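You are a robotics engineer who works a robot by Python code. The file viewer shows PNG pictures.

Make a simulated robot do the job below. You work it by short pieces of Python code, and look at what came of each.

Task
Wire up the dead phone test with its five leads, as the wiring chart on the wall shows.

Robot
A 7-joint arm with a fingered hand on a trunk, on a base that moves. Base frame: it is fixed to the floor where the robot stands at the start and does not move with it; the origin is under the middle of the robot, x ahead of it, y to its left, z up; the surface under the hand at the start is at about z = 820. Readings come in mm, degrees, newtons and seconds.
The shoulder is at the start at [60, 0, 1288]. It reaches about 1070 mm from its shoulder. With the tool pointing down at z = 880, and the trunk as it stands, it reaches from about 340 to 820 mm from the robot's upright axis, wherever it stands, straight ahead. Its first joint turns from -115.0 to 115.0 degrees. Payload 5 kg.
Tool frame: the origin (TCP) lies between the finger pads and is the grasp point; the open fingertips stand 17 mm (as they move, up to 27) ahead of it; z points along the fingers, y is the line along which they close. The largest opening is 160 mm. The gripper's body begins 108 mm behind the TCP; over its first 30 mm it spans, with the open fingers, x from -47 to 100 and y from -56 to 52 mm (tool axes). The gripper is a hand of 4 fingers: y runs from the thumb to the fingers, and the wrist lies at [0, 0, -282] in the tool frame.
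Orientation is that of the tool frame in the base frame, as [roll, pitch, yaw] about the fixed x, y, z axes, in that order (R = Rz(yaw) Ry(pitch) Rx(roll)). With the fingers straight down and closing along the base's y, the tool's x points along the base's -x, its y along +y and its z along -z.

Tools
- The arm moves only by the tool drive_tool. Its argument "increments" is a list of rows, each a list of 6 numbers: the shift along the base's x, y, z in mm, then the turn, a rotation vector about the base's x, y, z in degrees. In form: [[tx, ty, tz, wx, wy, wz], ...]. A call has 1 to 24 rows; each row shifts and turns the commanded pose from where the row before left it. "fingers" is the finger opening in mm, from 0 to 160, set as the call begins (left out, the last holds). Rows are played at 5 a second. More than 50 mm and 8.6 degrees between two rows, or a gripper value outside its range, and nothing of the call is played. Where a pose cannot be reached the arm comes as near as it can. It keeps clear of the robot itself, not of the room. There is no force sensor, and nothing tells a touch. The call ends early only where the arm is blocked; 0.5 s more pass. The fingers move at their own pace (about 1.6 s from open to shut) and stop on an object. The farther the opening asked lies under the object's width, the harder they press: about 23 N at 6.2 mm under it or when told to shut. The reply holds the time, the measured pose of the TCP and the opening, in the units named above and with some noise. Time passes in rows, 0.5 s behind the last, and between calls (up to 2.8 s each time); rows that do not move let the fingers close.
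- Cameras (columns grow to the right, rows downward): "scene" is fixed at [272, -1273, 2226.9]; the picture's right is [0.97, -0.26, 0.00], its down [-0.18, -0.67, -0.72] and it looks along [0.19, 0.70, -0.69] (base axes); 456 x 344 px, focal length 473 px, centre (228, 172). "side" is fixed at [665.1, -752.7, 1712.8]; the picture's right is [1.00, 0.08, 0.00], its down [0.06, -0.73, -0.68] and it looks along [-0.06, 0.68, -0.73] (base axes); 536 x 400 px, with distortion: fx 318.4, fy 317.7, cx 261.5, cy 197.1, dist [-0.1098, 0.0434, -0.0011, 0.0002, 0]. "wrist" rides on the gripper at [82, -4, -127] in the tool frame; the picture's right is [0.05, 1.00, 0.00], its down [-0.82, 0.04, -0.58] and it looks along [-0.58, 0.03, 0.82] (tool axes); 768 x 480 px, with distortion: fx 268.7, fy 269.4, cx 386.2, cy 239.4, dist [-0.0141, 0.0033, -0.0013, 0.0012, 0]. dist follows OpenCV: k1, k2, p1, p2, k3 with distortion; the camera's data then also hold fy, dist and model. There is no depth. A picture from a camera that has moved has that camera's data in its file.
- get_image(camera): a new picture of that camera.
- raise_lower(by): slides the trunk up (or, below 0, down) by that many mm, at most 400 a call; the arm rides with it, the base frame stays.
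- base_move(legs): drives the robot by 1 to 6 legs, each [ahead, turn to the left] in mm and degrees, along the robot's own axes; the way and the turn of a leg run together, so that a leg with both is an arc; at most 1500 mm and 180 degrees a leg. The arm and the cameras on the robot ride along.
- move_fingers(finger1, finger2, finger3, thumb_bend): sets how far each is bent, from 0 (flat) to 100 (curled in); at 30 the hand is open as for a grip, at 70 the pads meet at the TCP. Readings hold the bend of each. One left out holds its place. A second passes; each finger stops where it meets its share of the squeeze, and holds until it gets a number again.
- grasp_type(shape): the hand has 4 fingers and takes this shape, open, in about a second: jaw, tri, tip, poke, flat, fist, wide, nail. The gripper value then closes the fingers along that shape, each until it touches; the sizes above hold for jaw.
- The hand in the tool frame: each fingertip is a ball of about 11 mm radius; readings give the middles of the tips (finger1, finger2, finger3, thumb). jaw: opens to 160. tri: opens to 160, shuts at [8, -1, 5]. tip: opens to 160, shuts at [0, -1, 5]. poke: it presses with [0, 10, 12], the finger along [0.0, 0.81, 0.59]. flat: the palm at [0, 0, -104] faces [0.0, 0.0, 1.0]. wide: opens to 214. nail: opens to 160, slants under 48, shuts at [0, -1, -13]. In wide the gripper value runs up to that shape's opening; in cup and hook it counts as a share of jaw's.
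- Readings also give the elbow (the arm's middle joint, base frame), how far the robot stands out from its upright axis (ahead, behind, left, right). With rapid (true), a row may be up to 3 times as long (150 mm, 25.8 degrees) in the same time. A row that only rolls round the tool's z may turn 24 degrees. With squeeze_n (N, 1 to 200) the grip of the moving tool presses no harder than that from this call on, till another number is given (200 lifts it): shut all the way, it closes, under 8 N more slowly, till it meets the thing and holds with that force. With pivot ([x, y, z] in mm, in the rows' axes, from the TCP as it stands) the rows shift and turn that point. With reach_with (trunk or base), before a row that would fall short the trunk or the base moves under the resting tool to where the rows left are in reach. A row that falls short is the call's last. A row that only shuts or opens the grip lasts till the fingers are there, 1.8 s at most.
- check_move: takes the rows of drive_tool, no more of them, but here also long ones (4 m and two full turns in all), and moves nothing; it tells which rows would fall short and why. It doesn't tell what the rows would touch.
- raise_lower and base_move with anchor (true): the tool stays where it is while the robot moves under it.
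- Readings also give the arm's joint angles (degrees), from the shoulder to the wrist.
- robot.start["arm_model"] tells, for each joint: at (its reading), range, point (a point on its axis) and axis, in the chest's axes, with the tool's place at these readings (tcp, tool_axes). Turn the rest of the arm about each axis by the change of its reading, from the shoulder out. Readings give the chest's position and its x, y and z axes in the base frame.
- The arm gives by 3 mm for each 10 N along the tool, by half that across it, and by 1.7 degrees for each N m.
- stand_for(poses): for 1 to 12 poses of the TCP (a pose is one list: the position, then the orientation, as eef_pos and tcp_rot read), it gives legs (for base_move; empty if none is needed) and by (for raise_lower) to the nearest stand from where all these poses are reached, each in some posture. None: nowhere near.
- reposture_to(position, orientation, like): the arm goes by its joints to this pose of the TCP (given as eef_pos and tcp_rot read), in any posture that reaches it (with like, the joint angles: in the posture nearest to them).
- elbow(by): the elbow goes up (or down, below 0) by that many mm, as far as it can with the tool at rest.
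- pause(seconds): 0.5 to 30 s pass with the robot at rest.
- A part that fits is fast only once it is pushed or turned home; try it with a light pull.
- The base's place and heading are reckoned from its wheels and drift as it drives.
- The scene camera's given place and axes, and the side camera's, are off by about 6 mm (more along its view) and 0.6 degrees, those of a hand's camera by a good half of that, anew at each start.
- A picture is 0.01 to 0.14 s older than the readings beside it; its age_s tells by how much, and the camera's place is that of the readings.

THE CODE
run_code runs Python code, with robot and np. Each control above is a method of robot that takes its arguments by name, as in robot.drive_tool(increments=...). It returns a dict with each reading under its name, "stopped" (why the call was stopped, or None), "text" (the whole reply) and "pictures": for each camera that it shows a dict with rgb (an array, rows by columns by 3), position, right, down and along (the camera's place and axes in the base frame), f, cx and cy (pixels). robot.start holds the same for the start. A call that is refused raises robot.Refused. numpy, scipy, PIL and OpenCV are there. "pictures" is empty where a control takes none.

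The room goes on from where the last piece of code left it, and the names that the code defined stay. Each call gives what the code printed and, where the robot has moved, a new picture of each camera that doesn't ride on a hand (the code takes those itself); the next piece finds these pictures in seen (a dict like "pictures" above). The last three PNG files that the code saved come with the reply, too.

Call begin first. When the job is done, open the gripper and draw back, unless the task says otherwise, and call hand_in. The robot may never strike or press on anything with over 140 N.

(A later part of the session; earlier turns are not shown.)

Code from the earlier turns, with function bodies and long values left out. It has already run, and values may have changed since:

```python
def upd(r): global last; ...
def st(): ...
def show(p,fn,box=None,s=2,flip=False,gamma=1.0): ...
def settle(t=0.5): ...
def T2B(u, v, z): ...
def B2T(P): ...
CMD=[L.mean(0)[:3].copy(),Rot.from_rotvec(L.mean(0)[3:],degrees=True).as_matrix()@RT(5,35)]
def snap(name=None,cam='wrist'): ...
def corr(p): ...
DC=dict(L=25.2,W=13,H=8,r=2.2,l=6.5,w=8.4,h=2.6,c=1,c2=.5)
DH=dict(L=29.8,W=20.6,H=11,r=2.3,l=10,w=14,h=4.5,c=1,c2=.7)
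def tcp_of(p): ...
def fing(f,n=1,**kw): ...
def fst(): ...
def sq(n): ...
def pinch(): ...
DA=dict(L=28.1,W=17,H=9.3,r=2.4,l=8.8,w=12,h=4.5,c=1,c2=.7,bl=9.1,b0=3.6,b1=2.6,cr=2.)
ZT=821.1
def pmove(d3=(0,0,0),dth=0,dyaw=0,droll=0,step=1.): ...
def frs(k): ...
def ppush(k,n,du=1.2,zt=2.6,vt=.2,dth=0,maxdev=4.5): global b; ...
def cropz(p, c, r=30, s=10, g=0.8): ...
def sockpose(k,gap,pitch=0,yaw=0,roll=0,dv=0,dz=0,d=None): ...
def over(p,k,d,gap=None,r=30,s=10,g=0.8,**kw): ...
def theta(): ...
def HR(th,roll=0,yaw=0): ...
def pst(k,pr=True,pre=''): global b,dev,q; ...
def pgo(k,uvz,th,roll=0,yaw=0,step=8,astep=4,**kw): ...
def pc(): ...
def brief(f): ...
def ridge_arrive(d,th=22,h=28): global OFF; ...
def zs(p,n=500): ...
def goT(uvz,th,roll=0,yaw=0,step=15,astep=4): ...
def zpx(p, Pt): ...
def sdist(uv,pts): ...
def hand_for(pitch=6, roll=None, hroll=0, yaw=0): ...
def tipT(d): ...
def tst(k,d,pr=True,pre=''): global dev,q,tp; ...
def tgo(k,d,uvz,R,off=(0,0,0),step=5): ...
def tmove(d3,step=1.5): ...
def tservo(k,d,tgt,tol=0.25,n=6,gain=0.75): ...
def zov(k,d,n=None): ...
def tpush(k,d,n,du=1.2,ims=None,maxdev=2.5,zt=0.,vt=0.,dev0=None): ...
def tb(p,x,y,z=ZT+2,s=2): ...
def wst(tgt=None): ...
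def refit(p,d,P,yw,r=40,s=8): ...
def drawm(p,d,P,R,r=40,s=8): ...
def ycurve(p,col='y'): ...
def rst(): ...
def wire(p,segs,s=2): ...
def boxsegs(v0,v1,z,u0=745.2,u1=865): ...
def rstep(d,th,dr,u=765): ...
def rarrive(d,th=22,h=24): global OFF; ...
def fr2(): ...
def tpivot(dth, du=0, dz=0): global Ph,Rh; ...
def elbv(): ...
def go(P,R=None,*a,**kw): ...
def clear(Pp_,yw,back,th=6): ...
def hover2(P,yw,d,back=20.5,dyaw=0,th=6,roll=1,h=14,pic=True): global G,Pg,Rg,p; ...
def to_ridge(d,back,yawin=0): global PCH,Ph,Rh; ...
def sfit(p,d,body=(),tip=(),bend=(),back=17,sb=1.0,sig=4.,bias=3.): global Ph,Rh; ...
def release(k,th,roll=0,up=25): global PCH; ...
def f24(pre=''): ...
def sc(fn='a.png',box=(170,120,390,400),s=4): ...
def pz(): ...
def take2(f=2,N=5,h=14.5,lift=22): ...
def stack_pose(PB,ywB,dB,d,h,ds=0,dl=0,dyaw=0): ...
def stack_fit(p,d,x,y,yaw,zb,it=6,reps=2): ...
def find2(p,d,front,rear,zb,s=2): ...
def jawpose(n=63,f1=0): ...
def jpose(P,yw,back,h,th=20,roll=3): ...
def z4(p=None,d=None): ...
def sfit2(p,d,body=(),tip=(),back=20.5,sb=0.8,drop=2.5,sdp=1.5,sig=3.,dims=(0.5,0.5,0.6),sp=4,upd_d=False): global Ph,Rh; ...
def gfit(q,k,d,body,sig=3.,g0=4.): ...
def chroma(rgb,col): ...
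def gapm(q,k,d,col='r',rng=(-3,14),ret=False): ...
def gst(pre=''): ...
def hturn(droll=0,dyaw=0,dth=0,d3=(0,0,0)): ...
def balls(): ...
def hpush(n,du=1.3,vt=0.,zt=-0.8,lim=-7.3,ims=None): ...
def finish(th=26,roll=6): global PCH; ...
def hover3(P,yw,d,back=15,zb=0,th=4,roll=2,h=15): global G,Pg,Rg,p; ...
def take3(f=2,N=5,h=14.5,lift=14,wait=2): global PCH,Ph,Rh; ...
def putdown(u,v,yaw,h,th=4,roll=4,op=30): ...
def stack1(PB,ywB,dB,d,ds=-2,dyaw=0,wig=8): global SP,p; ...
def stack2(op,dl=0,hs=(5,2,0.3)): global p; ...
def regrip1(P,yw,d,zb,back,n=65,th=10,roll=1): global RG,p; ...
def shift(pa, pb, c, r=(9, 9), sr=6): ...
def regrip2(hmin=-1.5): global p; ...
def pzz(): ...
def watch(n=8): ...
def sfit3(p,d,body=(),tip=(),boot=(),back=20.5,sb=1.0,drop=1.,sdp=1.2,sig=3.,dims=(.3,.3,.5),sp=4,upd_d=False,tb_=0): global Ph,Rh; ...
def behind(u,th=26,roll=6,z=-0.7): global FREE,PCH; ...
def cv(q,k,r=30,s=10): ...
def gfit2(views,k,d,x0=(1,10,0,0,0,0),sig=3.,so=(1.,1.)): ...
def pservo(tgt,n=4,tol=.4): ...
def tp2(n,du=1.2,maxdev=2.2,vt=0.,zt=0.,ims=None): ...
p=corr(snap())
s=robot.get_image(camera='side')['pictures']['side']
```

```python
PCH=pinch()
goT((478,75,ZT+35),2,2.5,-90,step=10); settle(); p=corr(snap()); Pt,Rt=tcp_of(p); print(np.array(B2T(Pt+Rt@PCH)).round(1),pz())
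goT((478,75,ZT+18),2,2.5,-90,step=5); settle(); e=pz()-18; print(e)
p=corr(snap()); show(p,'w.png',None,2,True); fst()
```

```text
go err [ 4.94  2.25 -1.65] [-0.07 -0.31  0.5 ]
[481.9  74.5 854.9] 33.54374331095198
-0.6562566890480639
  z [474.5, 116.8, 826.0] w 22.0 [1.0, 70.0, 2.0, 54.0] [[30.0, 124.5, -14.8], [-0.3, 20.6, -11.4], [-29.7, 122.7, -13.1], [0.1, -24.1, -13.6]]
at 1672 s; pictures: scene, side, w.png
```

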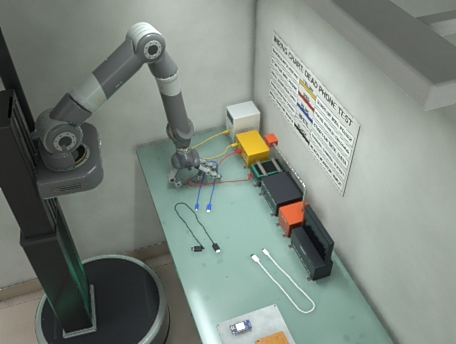

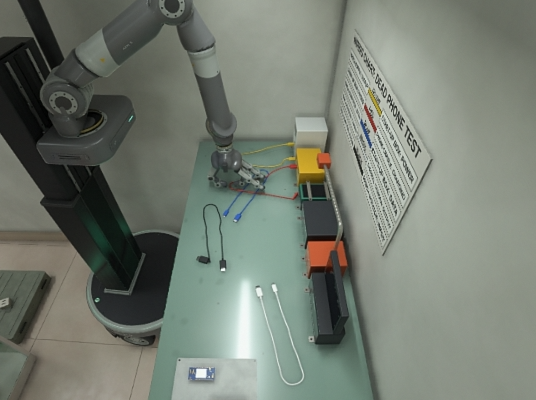

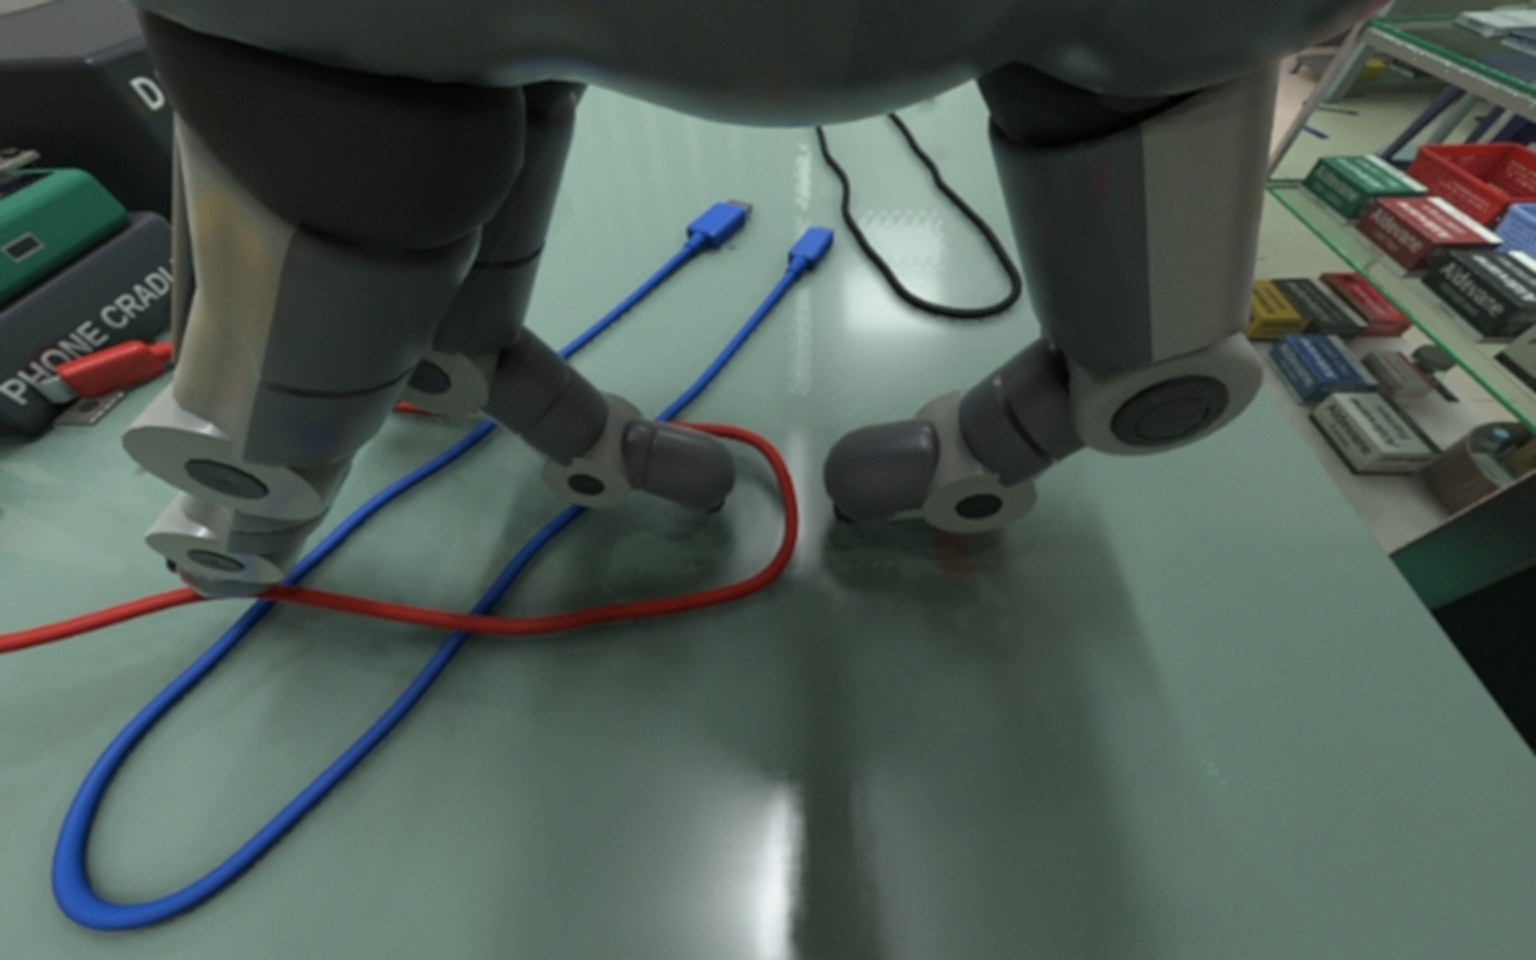

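```python
goT((478,75,ZT+13.6-e),2,3,-90,step=2); settle(); print(pz())
fing(2,n=5,squeeze_n=5); fst(); a=snap()
go(CMD[0]+T2B(-25,0,0),CMD[1],step=4); settle(); fst(); print(pz())
p=corr(snap()); show(p,'w.png',None,2,True); sc(box=(190,130,330,280),s=6)
```

```text
go err [4.03 1.14 0.08] [-0.12  0.19  0.5 ]
14.543743310951982
  z [475.4, 117.4, 823.4] w 0.0 [13.0, 75.0, 16.0, 83.0] [[30.4, 109.6, -1.7], [0.2, 7.0, -10.5], [-29.9, 107.9, -2.8], [-0.5, -11.8, -12.2]]
go err [7.43 2.32 0.38] [ 0.14 -0.49  0.42]
  z [453.5, 116.3, 823.3] w 0.0 [13.0, 75.0, 21.0, 83.0] [[30.9, 109.4, -2.2], [0.2, 7.0, -10.5], [-30.0, 102.1, 1.4], [-0.5, -11.8, -12.2]]
13.44215386230519
at 1678 s; pictures: scene, side, w.png, a.png
```

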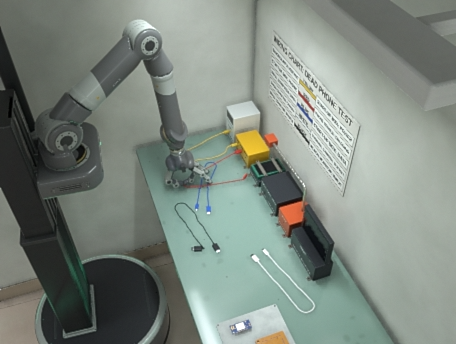

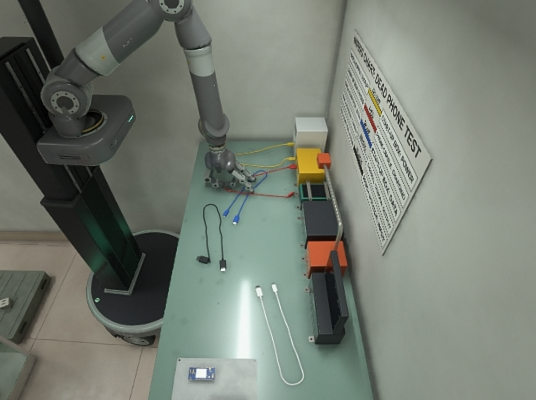

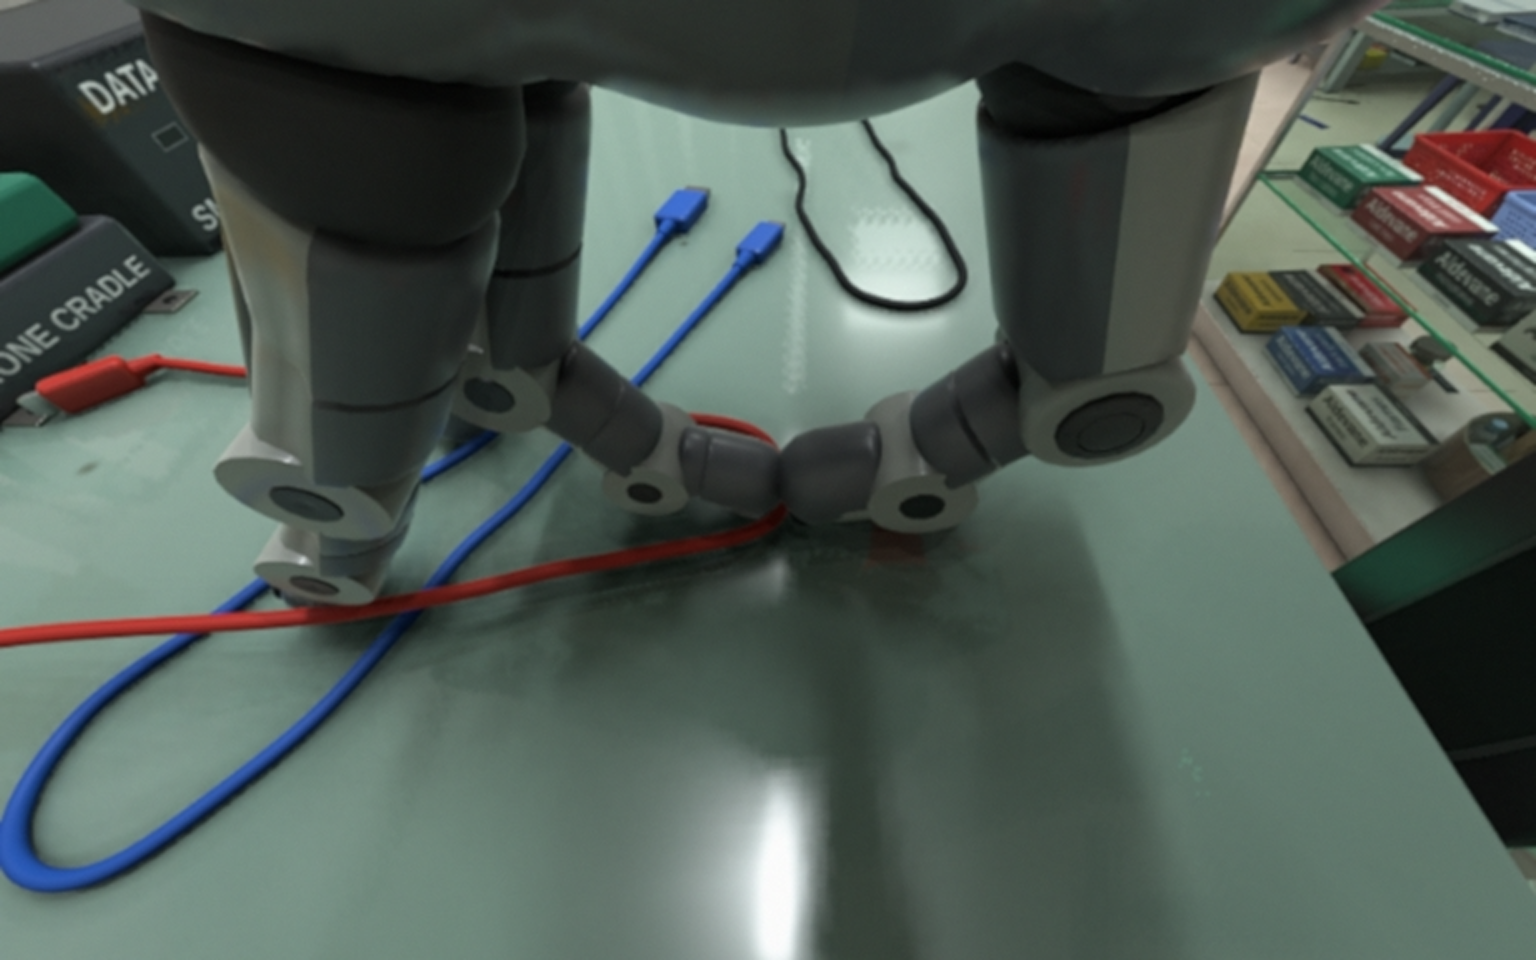

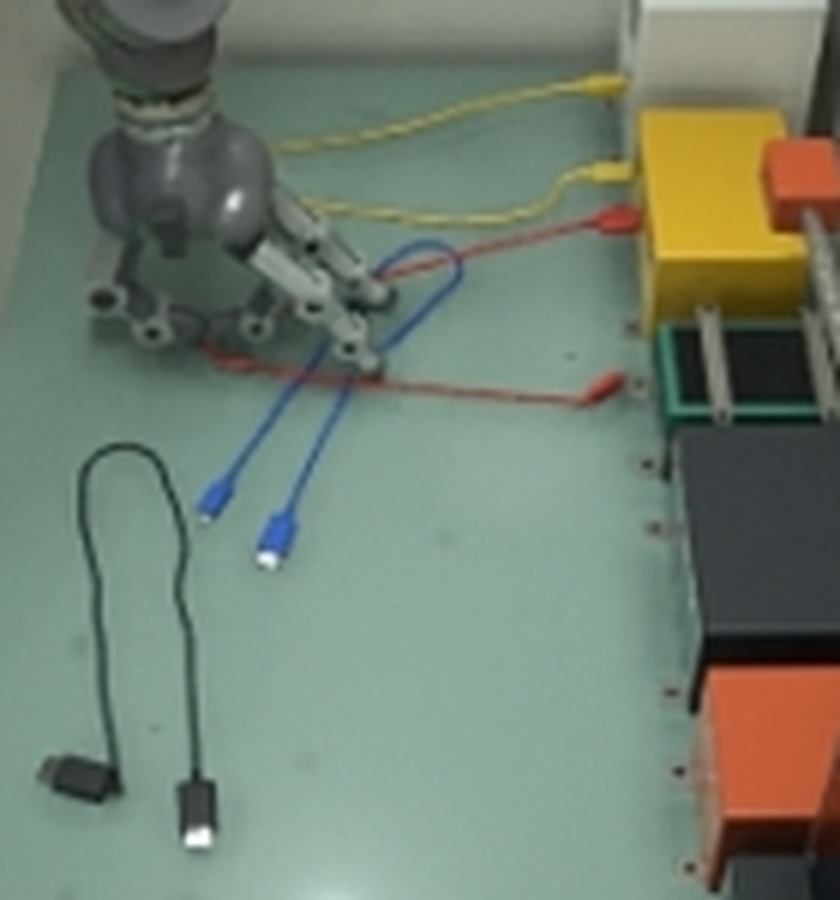

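```python
go(CMD[0]+T2B(6,0,0),CMD[1],step=4); settle()
fing(12,n=5); fst(); print(pz())
p=corr(snap()); show(p,'w.png',None,2,True); sc(box=(190,130,330,280),s=6)
```

```text
go err [3.36 2.39 1.38] [-0.07 -0.41  0.42]
  z [455.4, 116.9, 823.9] w 12.5 [2.0, 72.0, 2.0, 58.0] [[29.2, 122.9, -12.8], [-0.4, 16.7, -11.7], [-30.3, 123.5, -15.9], [-0.5, -19.3, -14.2]]
15.719075705242176
at 1681 s; pictures: scene, side, w.png, a.png
```

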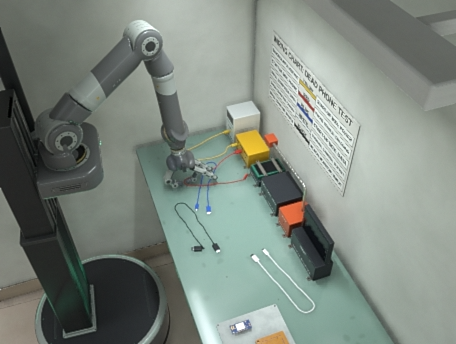

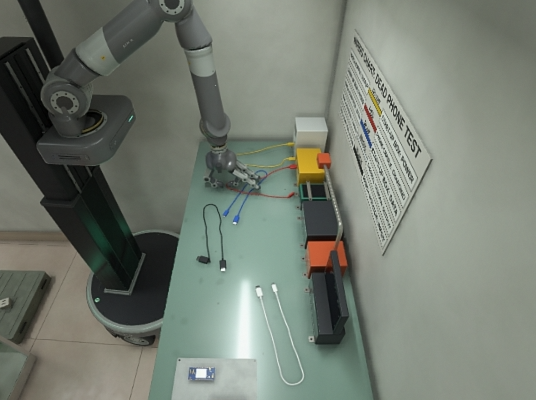

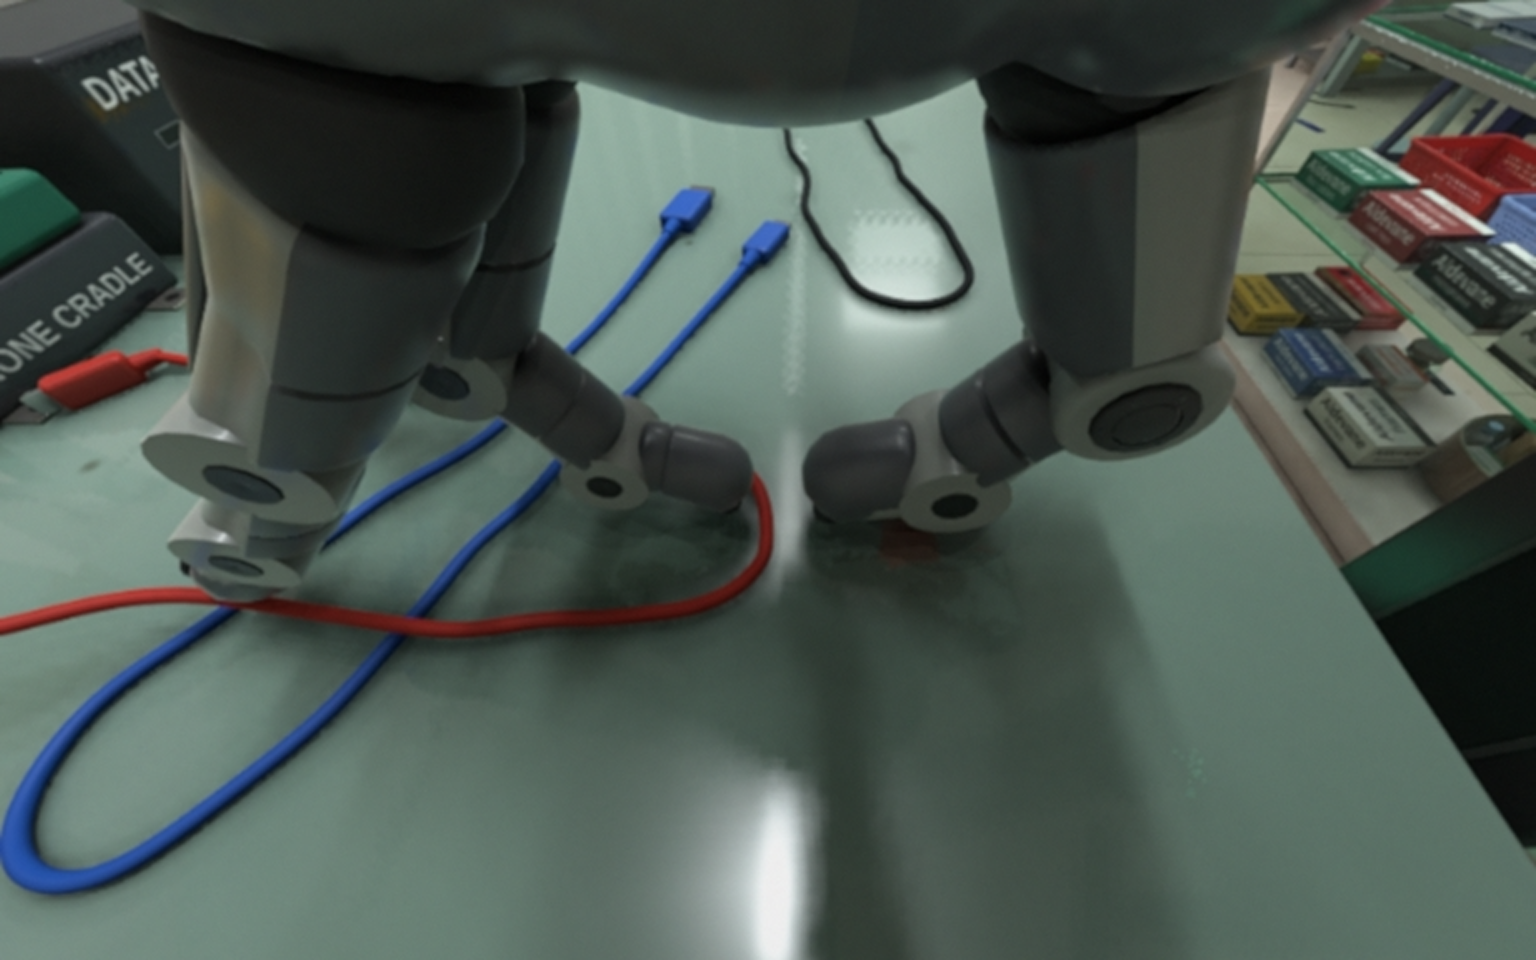

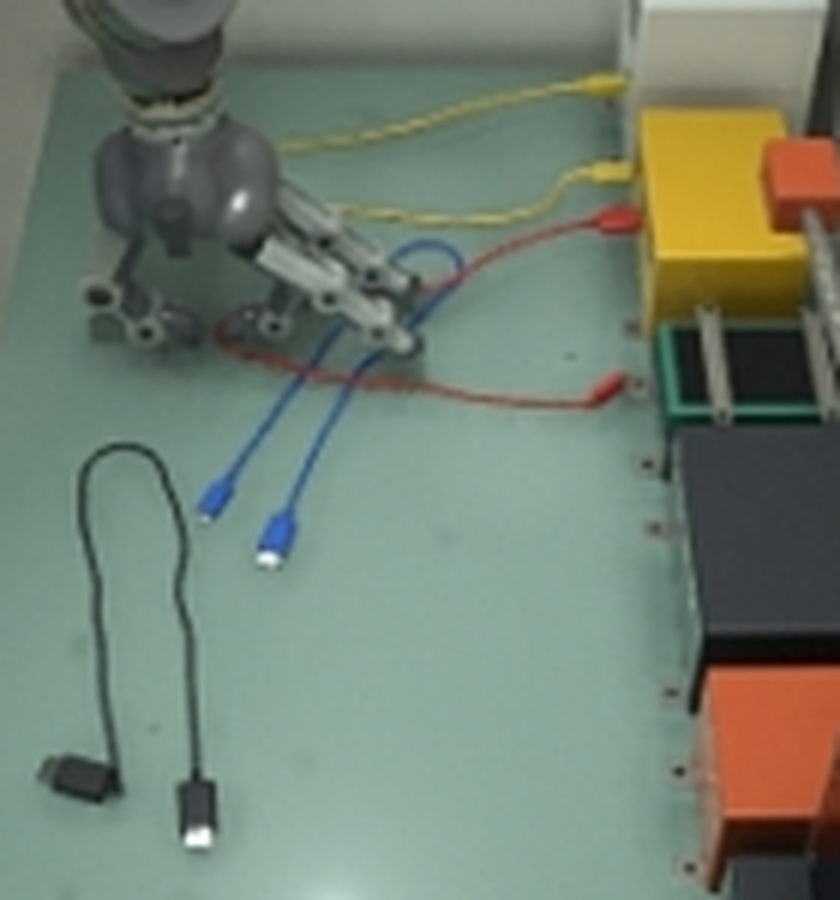

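```python
print(tb(p,48,392,ZT+4),tb(p,140,365,ZT+4),tb(p,162,356,ZT+4))
fing(22,n=3); go(CMD[0]+[0,0,45],CMD[1],step=8); sq(200); fing(22,n=1); PCH=pinch()
goT((600,20,875),3,3,0,step=20,astep=7); settle(); st()
p=corr(snap()); show(p,'w.png',None,2,True)
```

```text
[739.  29. 825.] [713.  14. 825.] [708.   9. 825.]
t 1688.3 pos [600.0, 73.9, 863.5] rot [176.9, 3.3, -174.8] w 21.3 J [19.8, 59.1, 32.5, 103.2, -62.5, 35.0, -57.9] elb [396.0, -98.0, 1451.8] chest [-0.1, -0.4, 1283.2]
at 1688 s; pictures: scene, side, w.png
```

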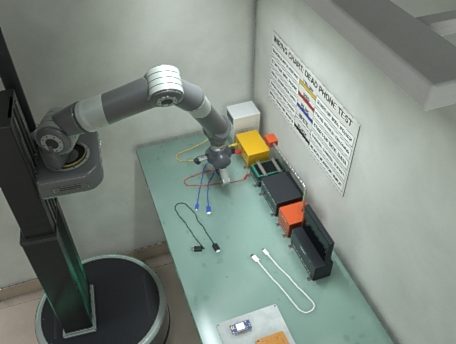

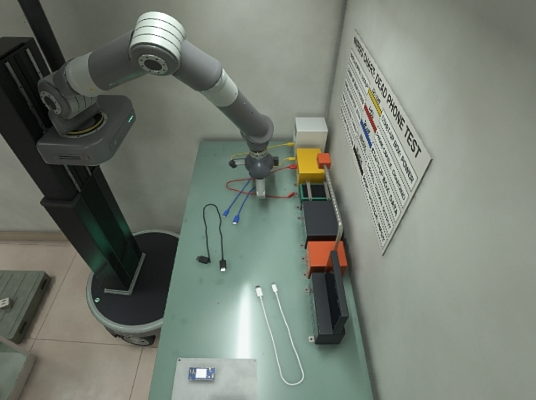

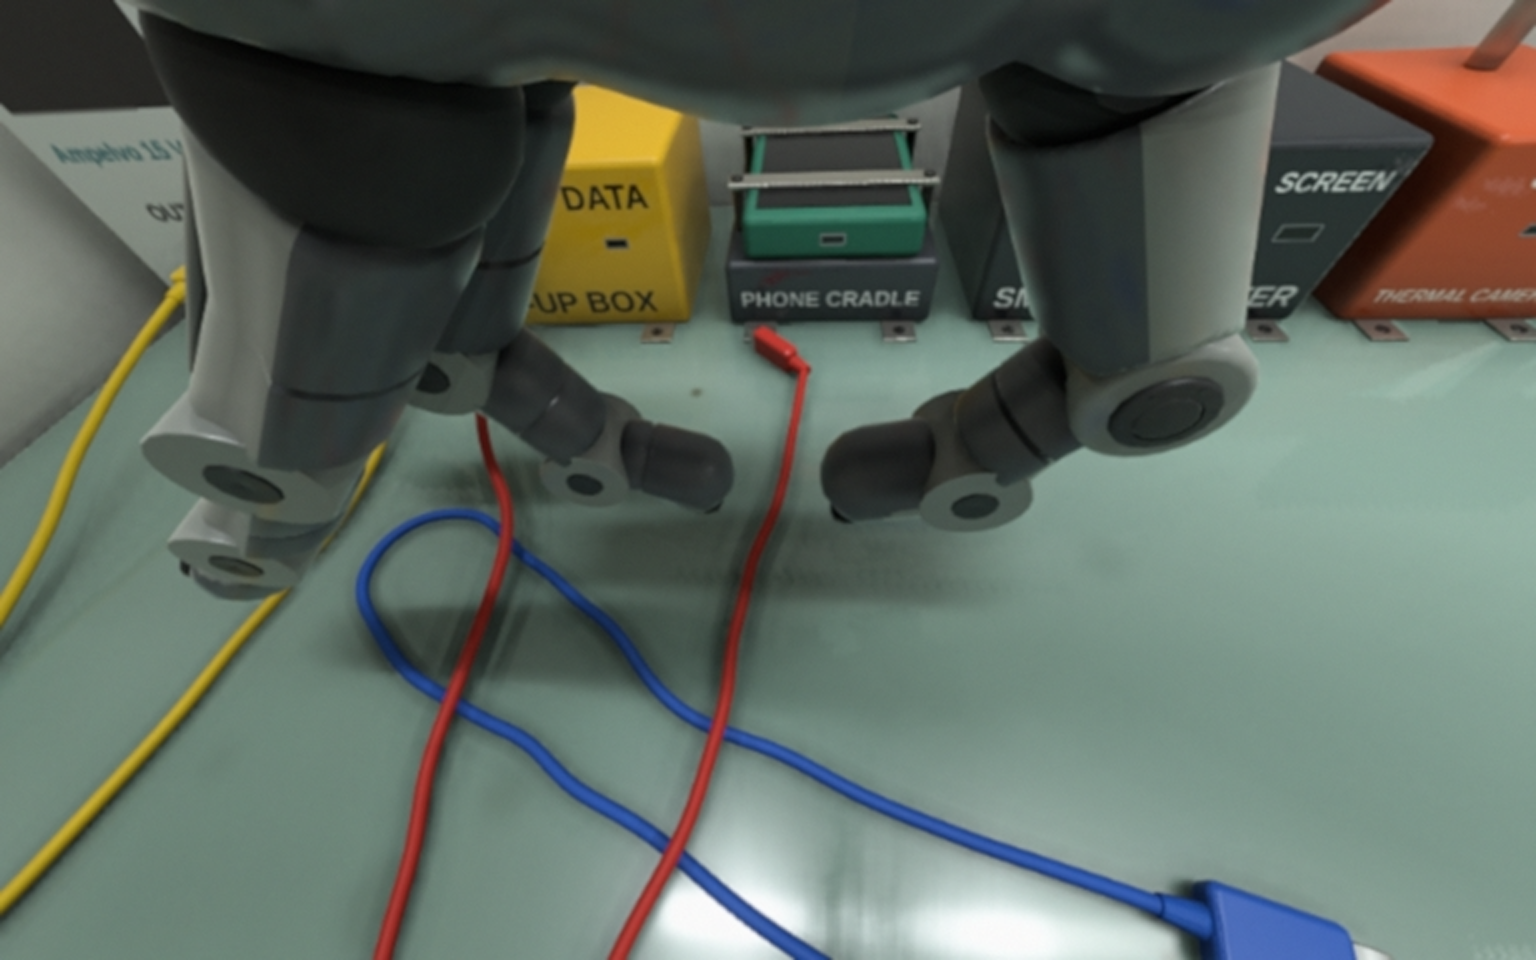

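```python
for xy in [(803,372),(795,420),(786,470),(775,515),(752,565),(722,728)]: print(xy,tb(p,*xy))
Pt,Rt=tcp_of(p); off=np.array(B2T(Pt-CMD[0])); print(off)
c=tb(p,783,482)
goT((c[0]-off[0],c[1]-off[1],ZT+20),3,4,-10,step=8); settle(); e=pz()-20; print(e)
p=corr(snap()); show(p,'w.png',None,2,True)
```

```text
(803, 372) [708.  14. 823.]
(795, 420) [677.  17. 823.]
(786, 470) [649.  20. 823.]
(775, 515) [628.  23. 823.]
(752, 565) [607.  30. 823.]
(722, 728) [554.  35. 823.]
[ 3.43 -0.45  0.83]
go err [ 3.85  1.58 -0.55] [ 0.09 -0.11  0.81]
-0.6522490061753388
at 1690 s; pictures: scene, side, w.png
```

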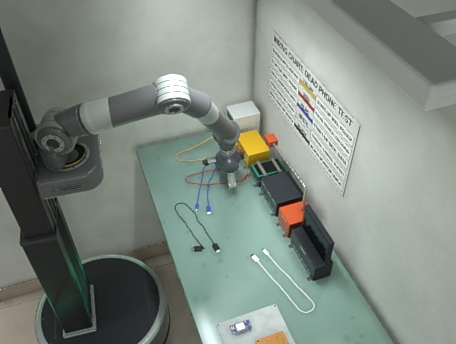

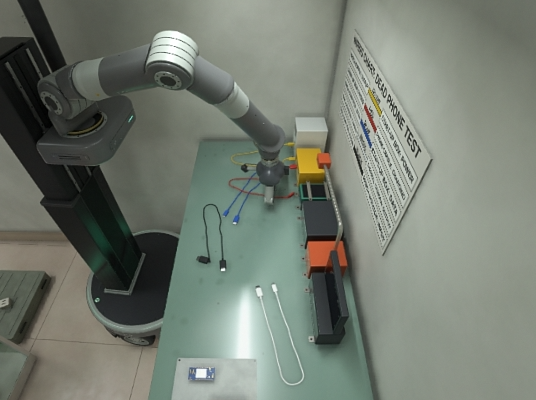

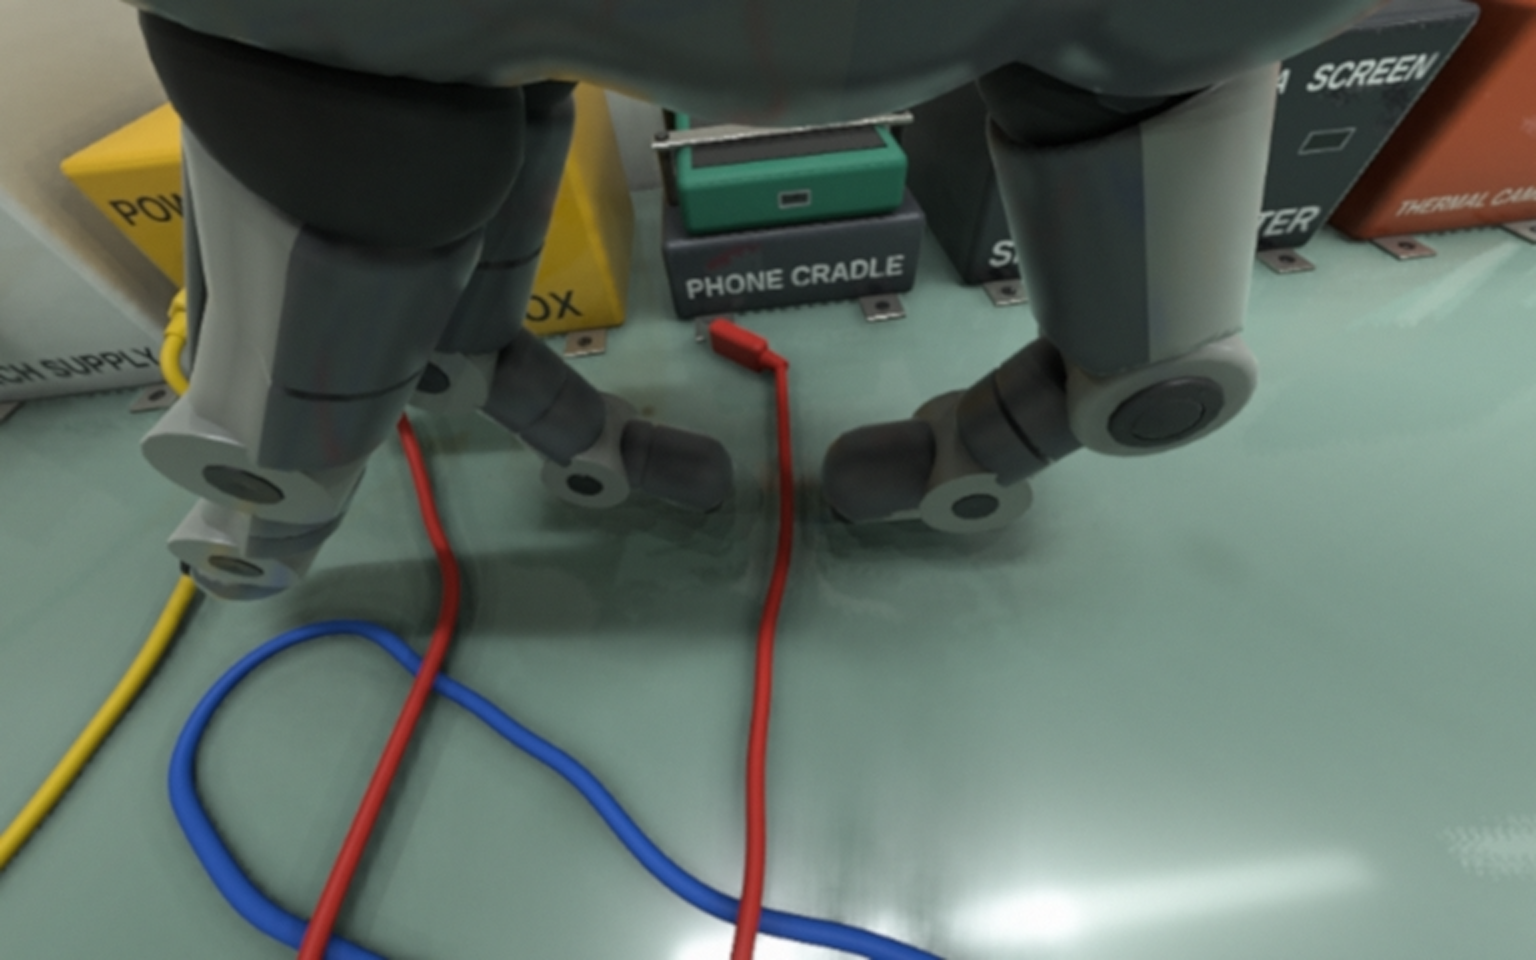

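```python
go(CMD[0]+[0,0,-6-e*0-0.0],CMD[1],step=2); settle(); print(pz())
fing(2,n=5,squeeze_n=5); fst()
go(CMD[0]+T2B(-20,-10,4),CMD[1],step=4); settle(); a=snap(); fst()
go(CMD[0]+T2B(-40,-15,4),CMD[1],step=5); settle(); fst()
p=corr(snap()); show(p,'w.png',None,2,True); sc(box=(190,130,330,280),s=6)
```

```text
14.445294322446102
  z [638.9, 79.2, 822.8] w 0.1 [12.0, 75.0, 8.0, 83.0] [[30.0, 113.1, -5.0], [-0.1, 7.1, -9.8], [-29.4, 118.3, -9.9], [-0.2, -11.3, -11.4]]
go err [ 5.2  -0.02  0.75] [ 0.39 -0.04  0.33]
  z [621.6, 66.8, 827.4] w 0.1 [22.0, 75.0, 23.0, 83.0] [[29.5, 101.1, 2.1], [-0.1, 7.1, -9.8], [-30.0, 99.9, 2.1], [-0.2, -11.3, -11.4]]
  z [580.4, 48.8, 832.3] w 0.1 [22.0, 75.0, 23.0, 83.0] [[29.5, 101.1, 2.1], [-0.1, 7.1, -9.8], [-30.0, 99.9, 2.1], [-0.2, -11.3, -11.4]]
at 1700 s; pictures: scene, side, w.png, a.png
```

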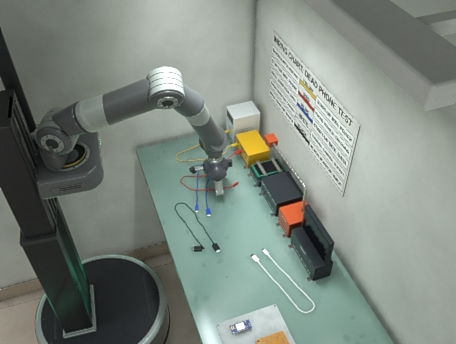

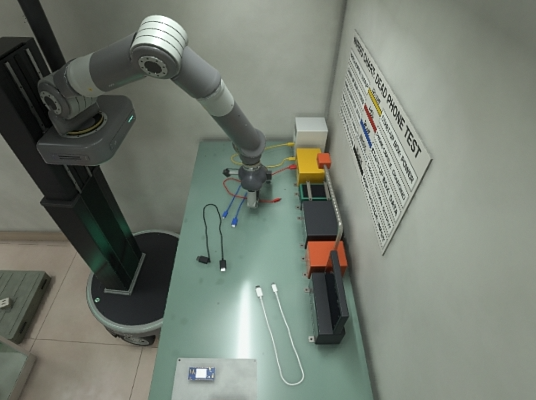

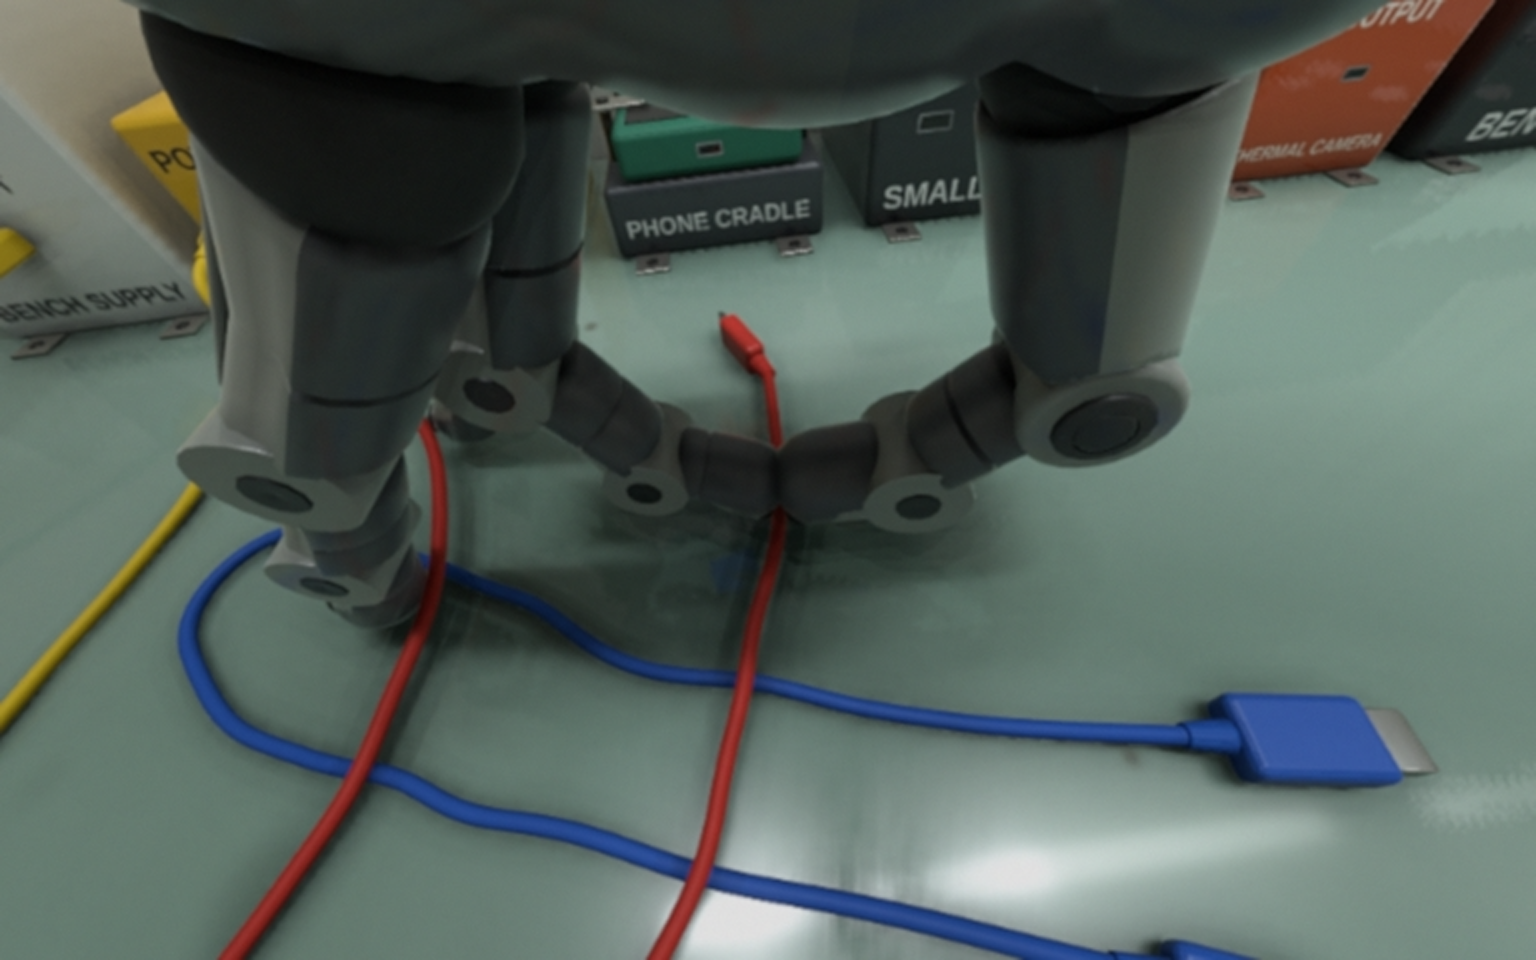

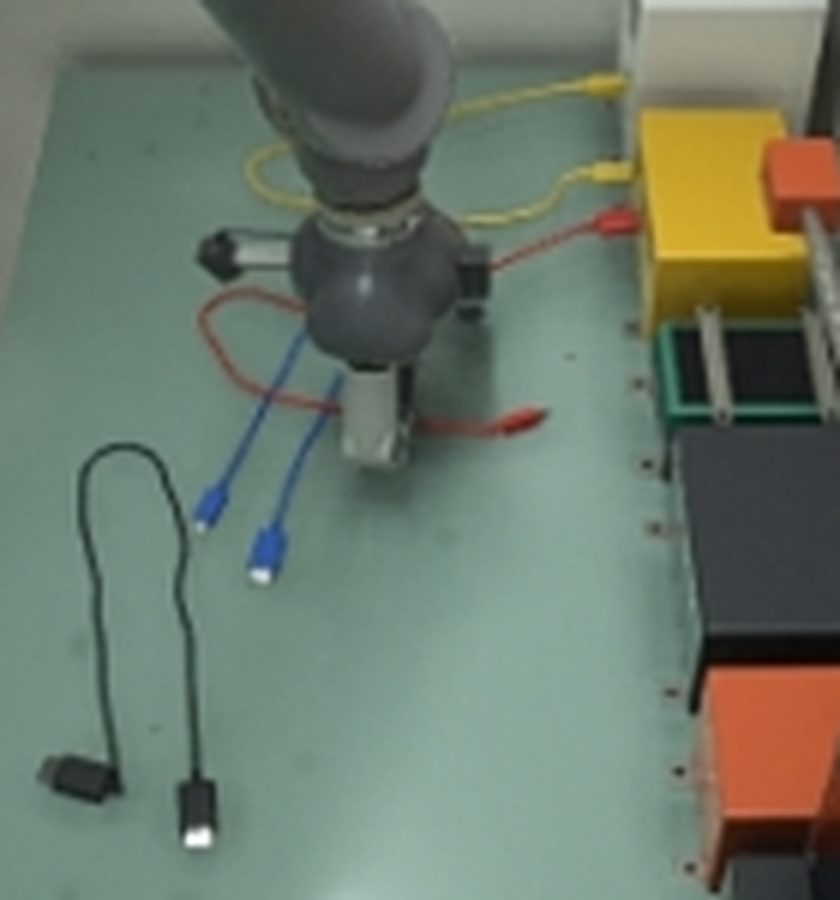

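```python
go(CMD[0]+T2B(-22,-18,-3),CMD[1],step=5); settle(); print(pz())
fing(22,n=5); settle(); fst(); a=corr(snap())
go(CMD[0]+T2B(0,-10,40),CMD[1],step=8); sq(200); fing(22,n=1); PCH=pinch()
go(CMD[0]+T2B(45,0,-10),CMD[1],step=12); settle()
p=corr(snap()); show(p,'w.png',None,2,True); show(p,'a.png',(330,230,430,330),8,True)
```

```text
18.181163200378023
  z [561.3, 29.3, 828.3] w 20.5 [2.0, 70.0, 2.0, 55.0] [[29.4, 125.3, -14.3], [0.0, 21.5, -12.1], [-29.9, 125.9, -14.9], [0.1, -23.7, -13.6]]
go err [ 3.92 -0.88 -0.85] [ 0.28 -0.13  0.43]
at 1708 s; pictures: scene, side, w.png, a.png
```

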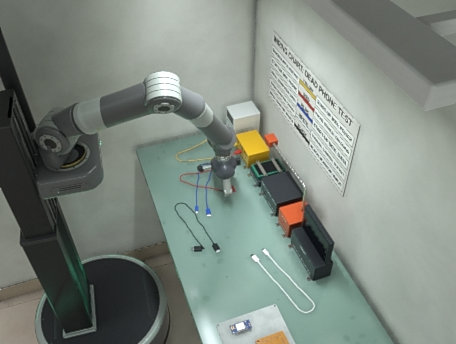

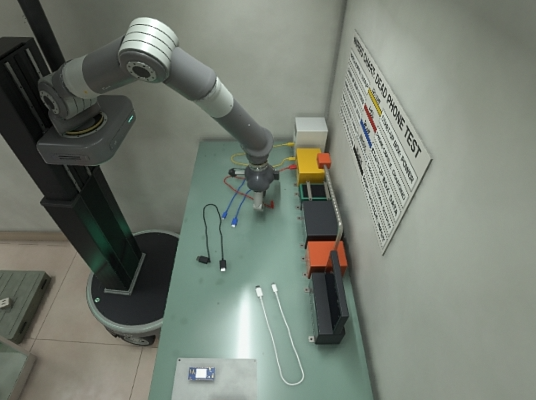

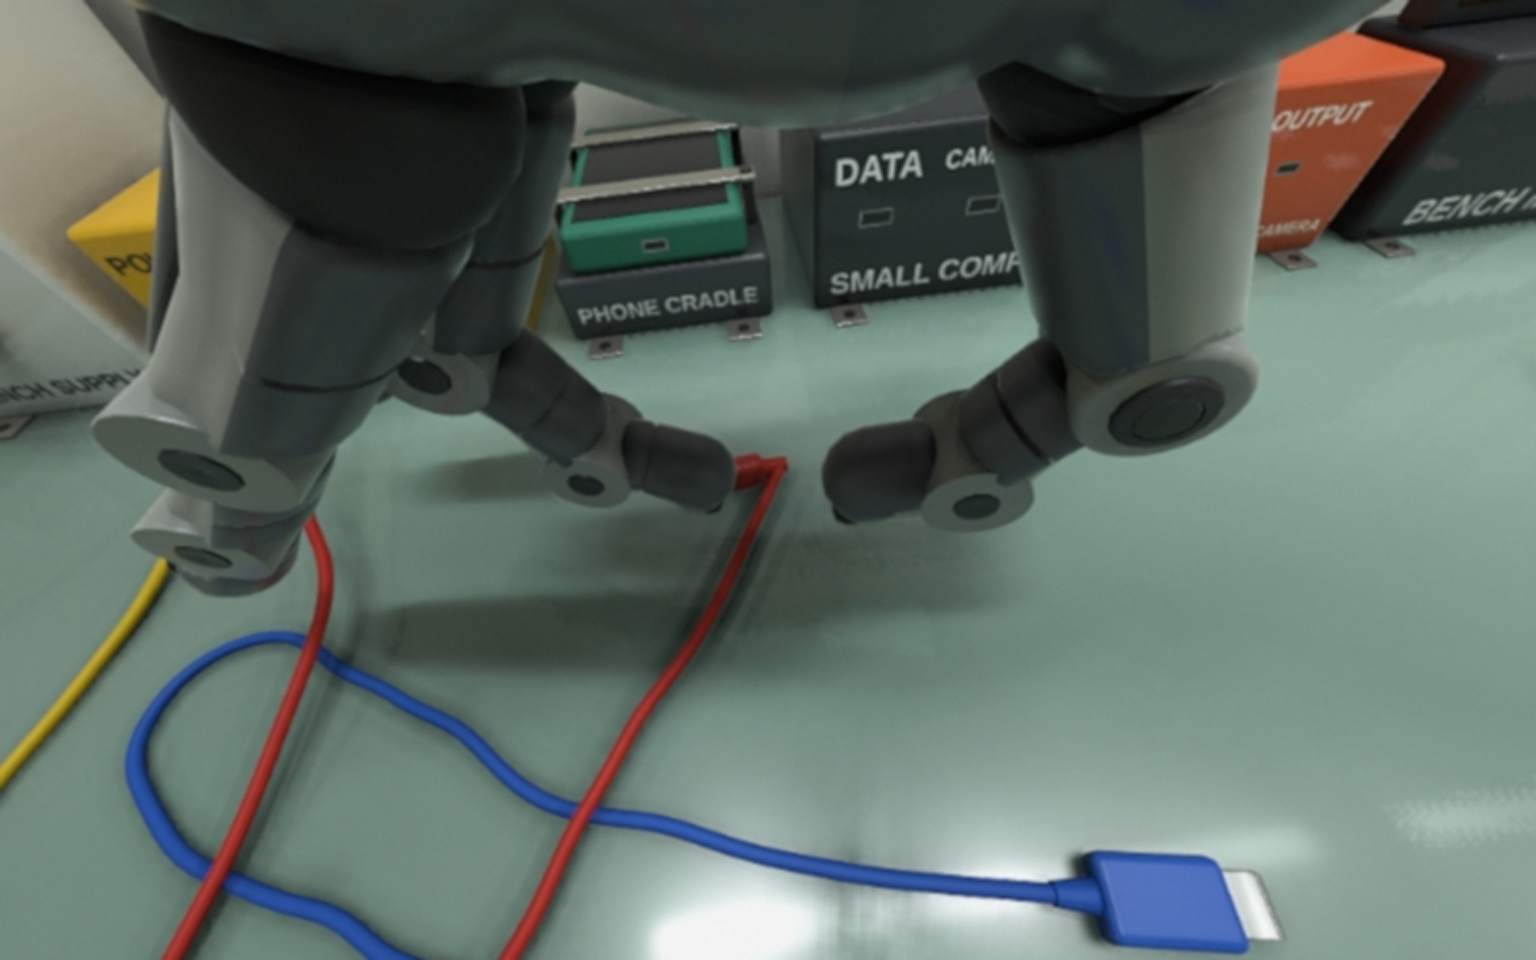

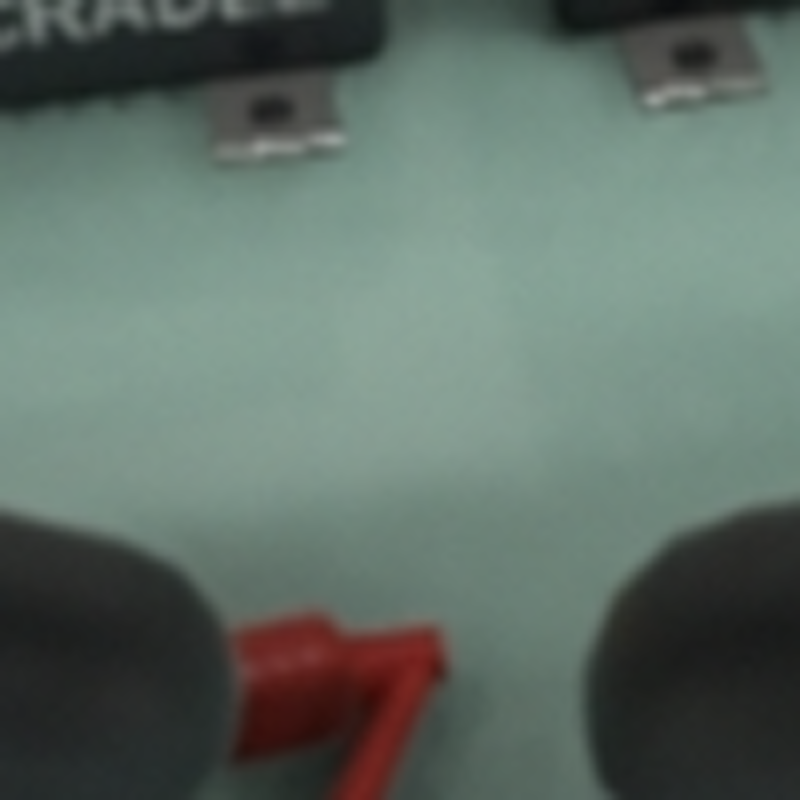

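```python
goT((650,-15,885),3,3,10,step=15); settle()
p=corr(snap()); show(p,'w.png',None,2,True); show(p,'a.png',(330,120,450,240),7,True); show(a,'b.png',(330,230,450,350),7,True)
```

```text
at 1710 s; pictures: scene, side, w.png, a.png, b.png
```

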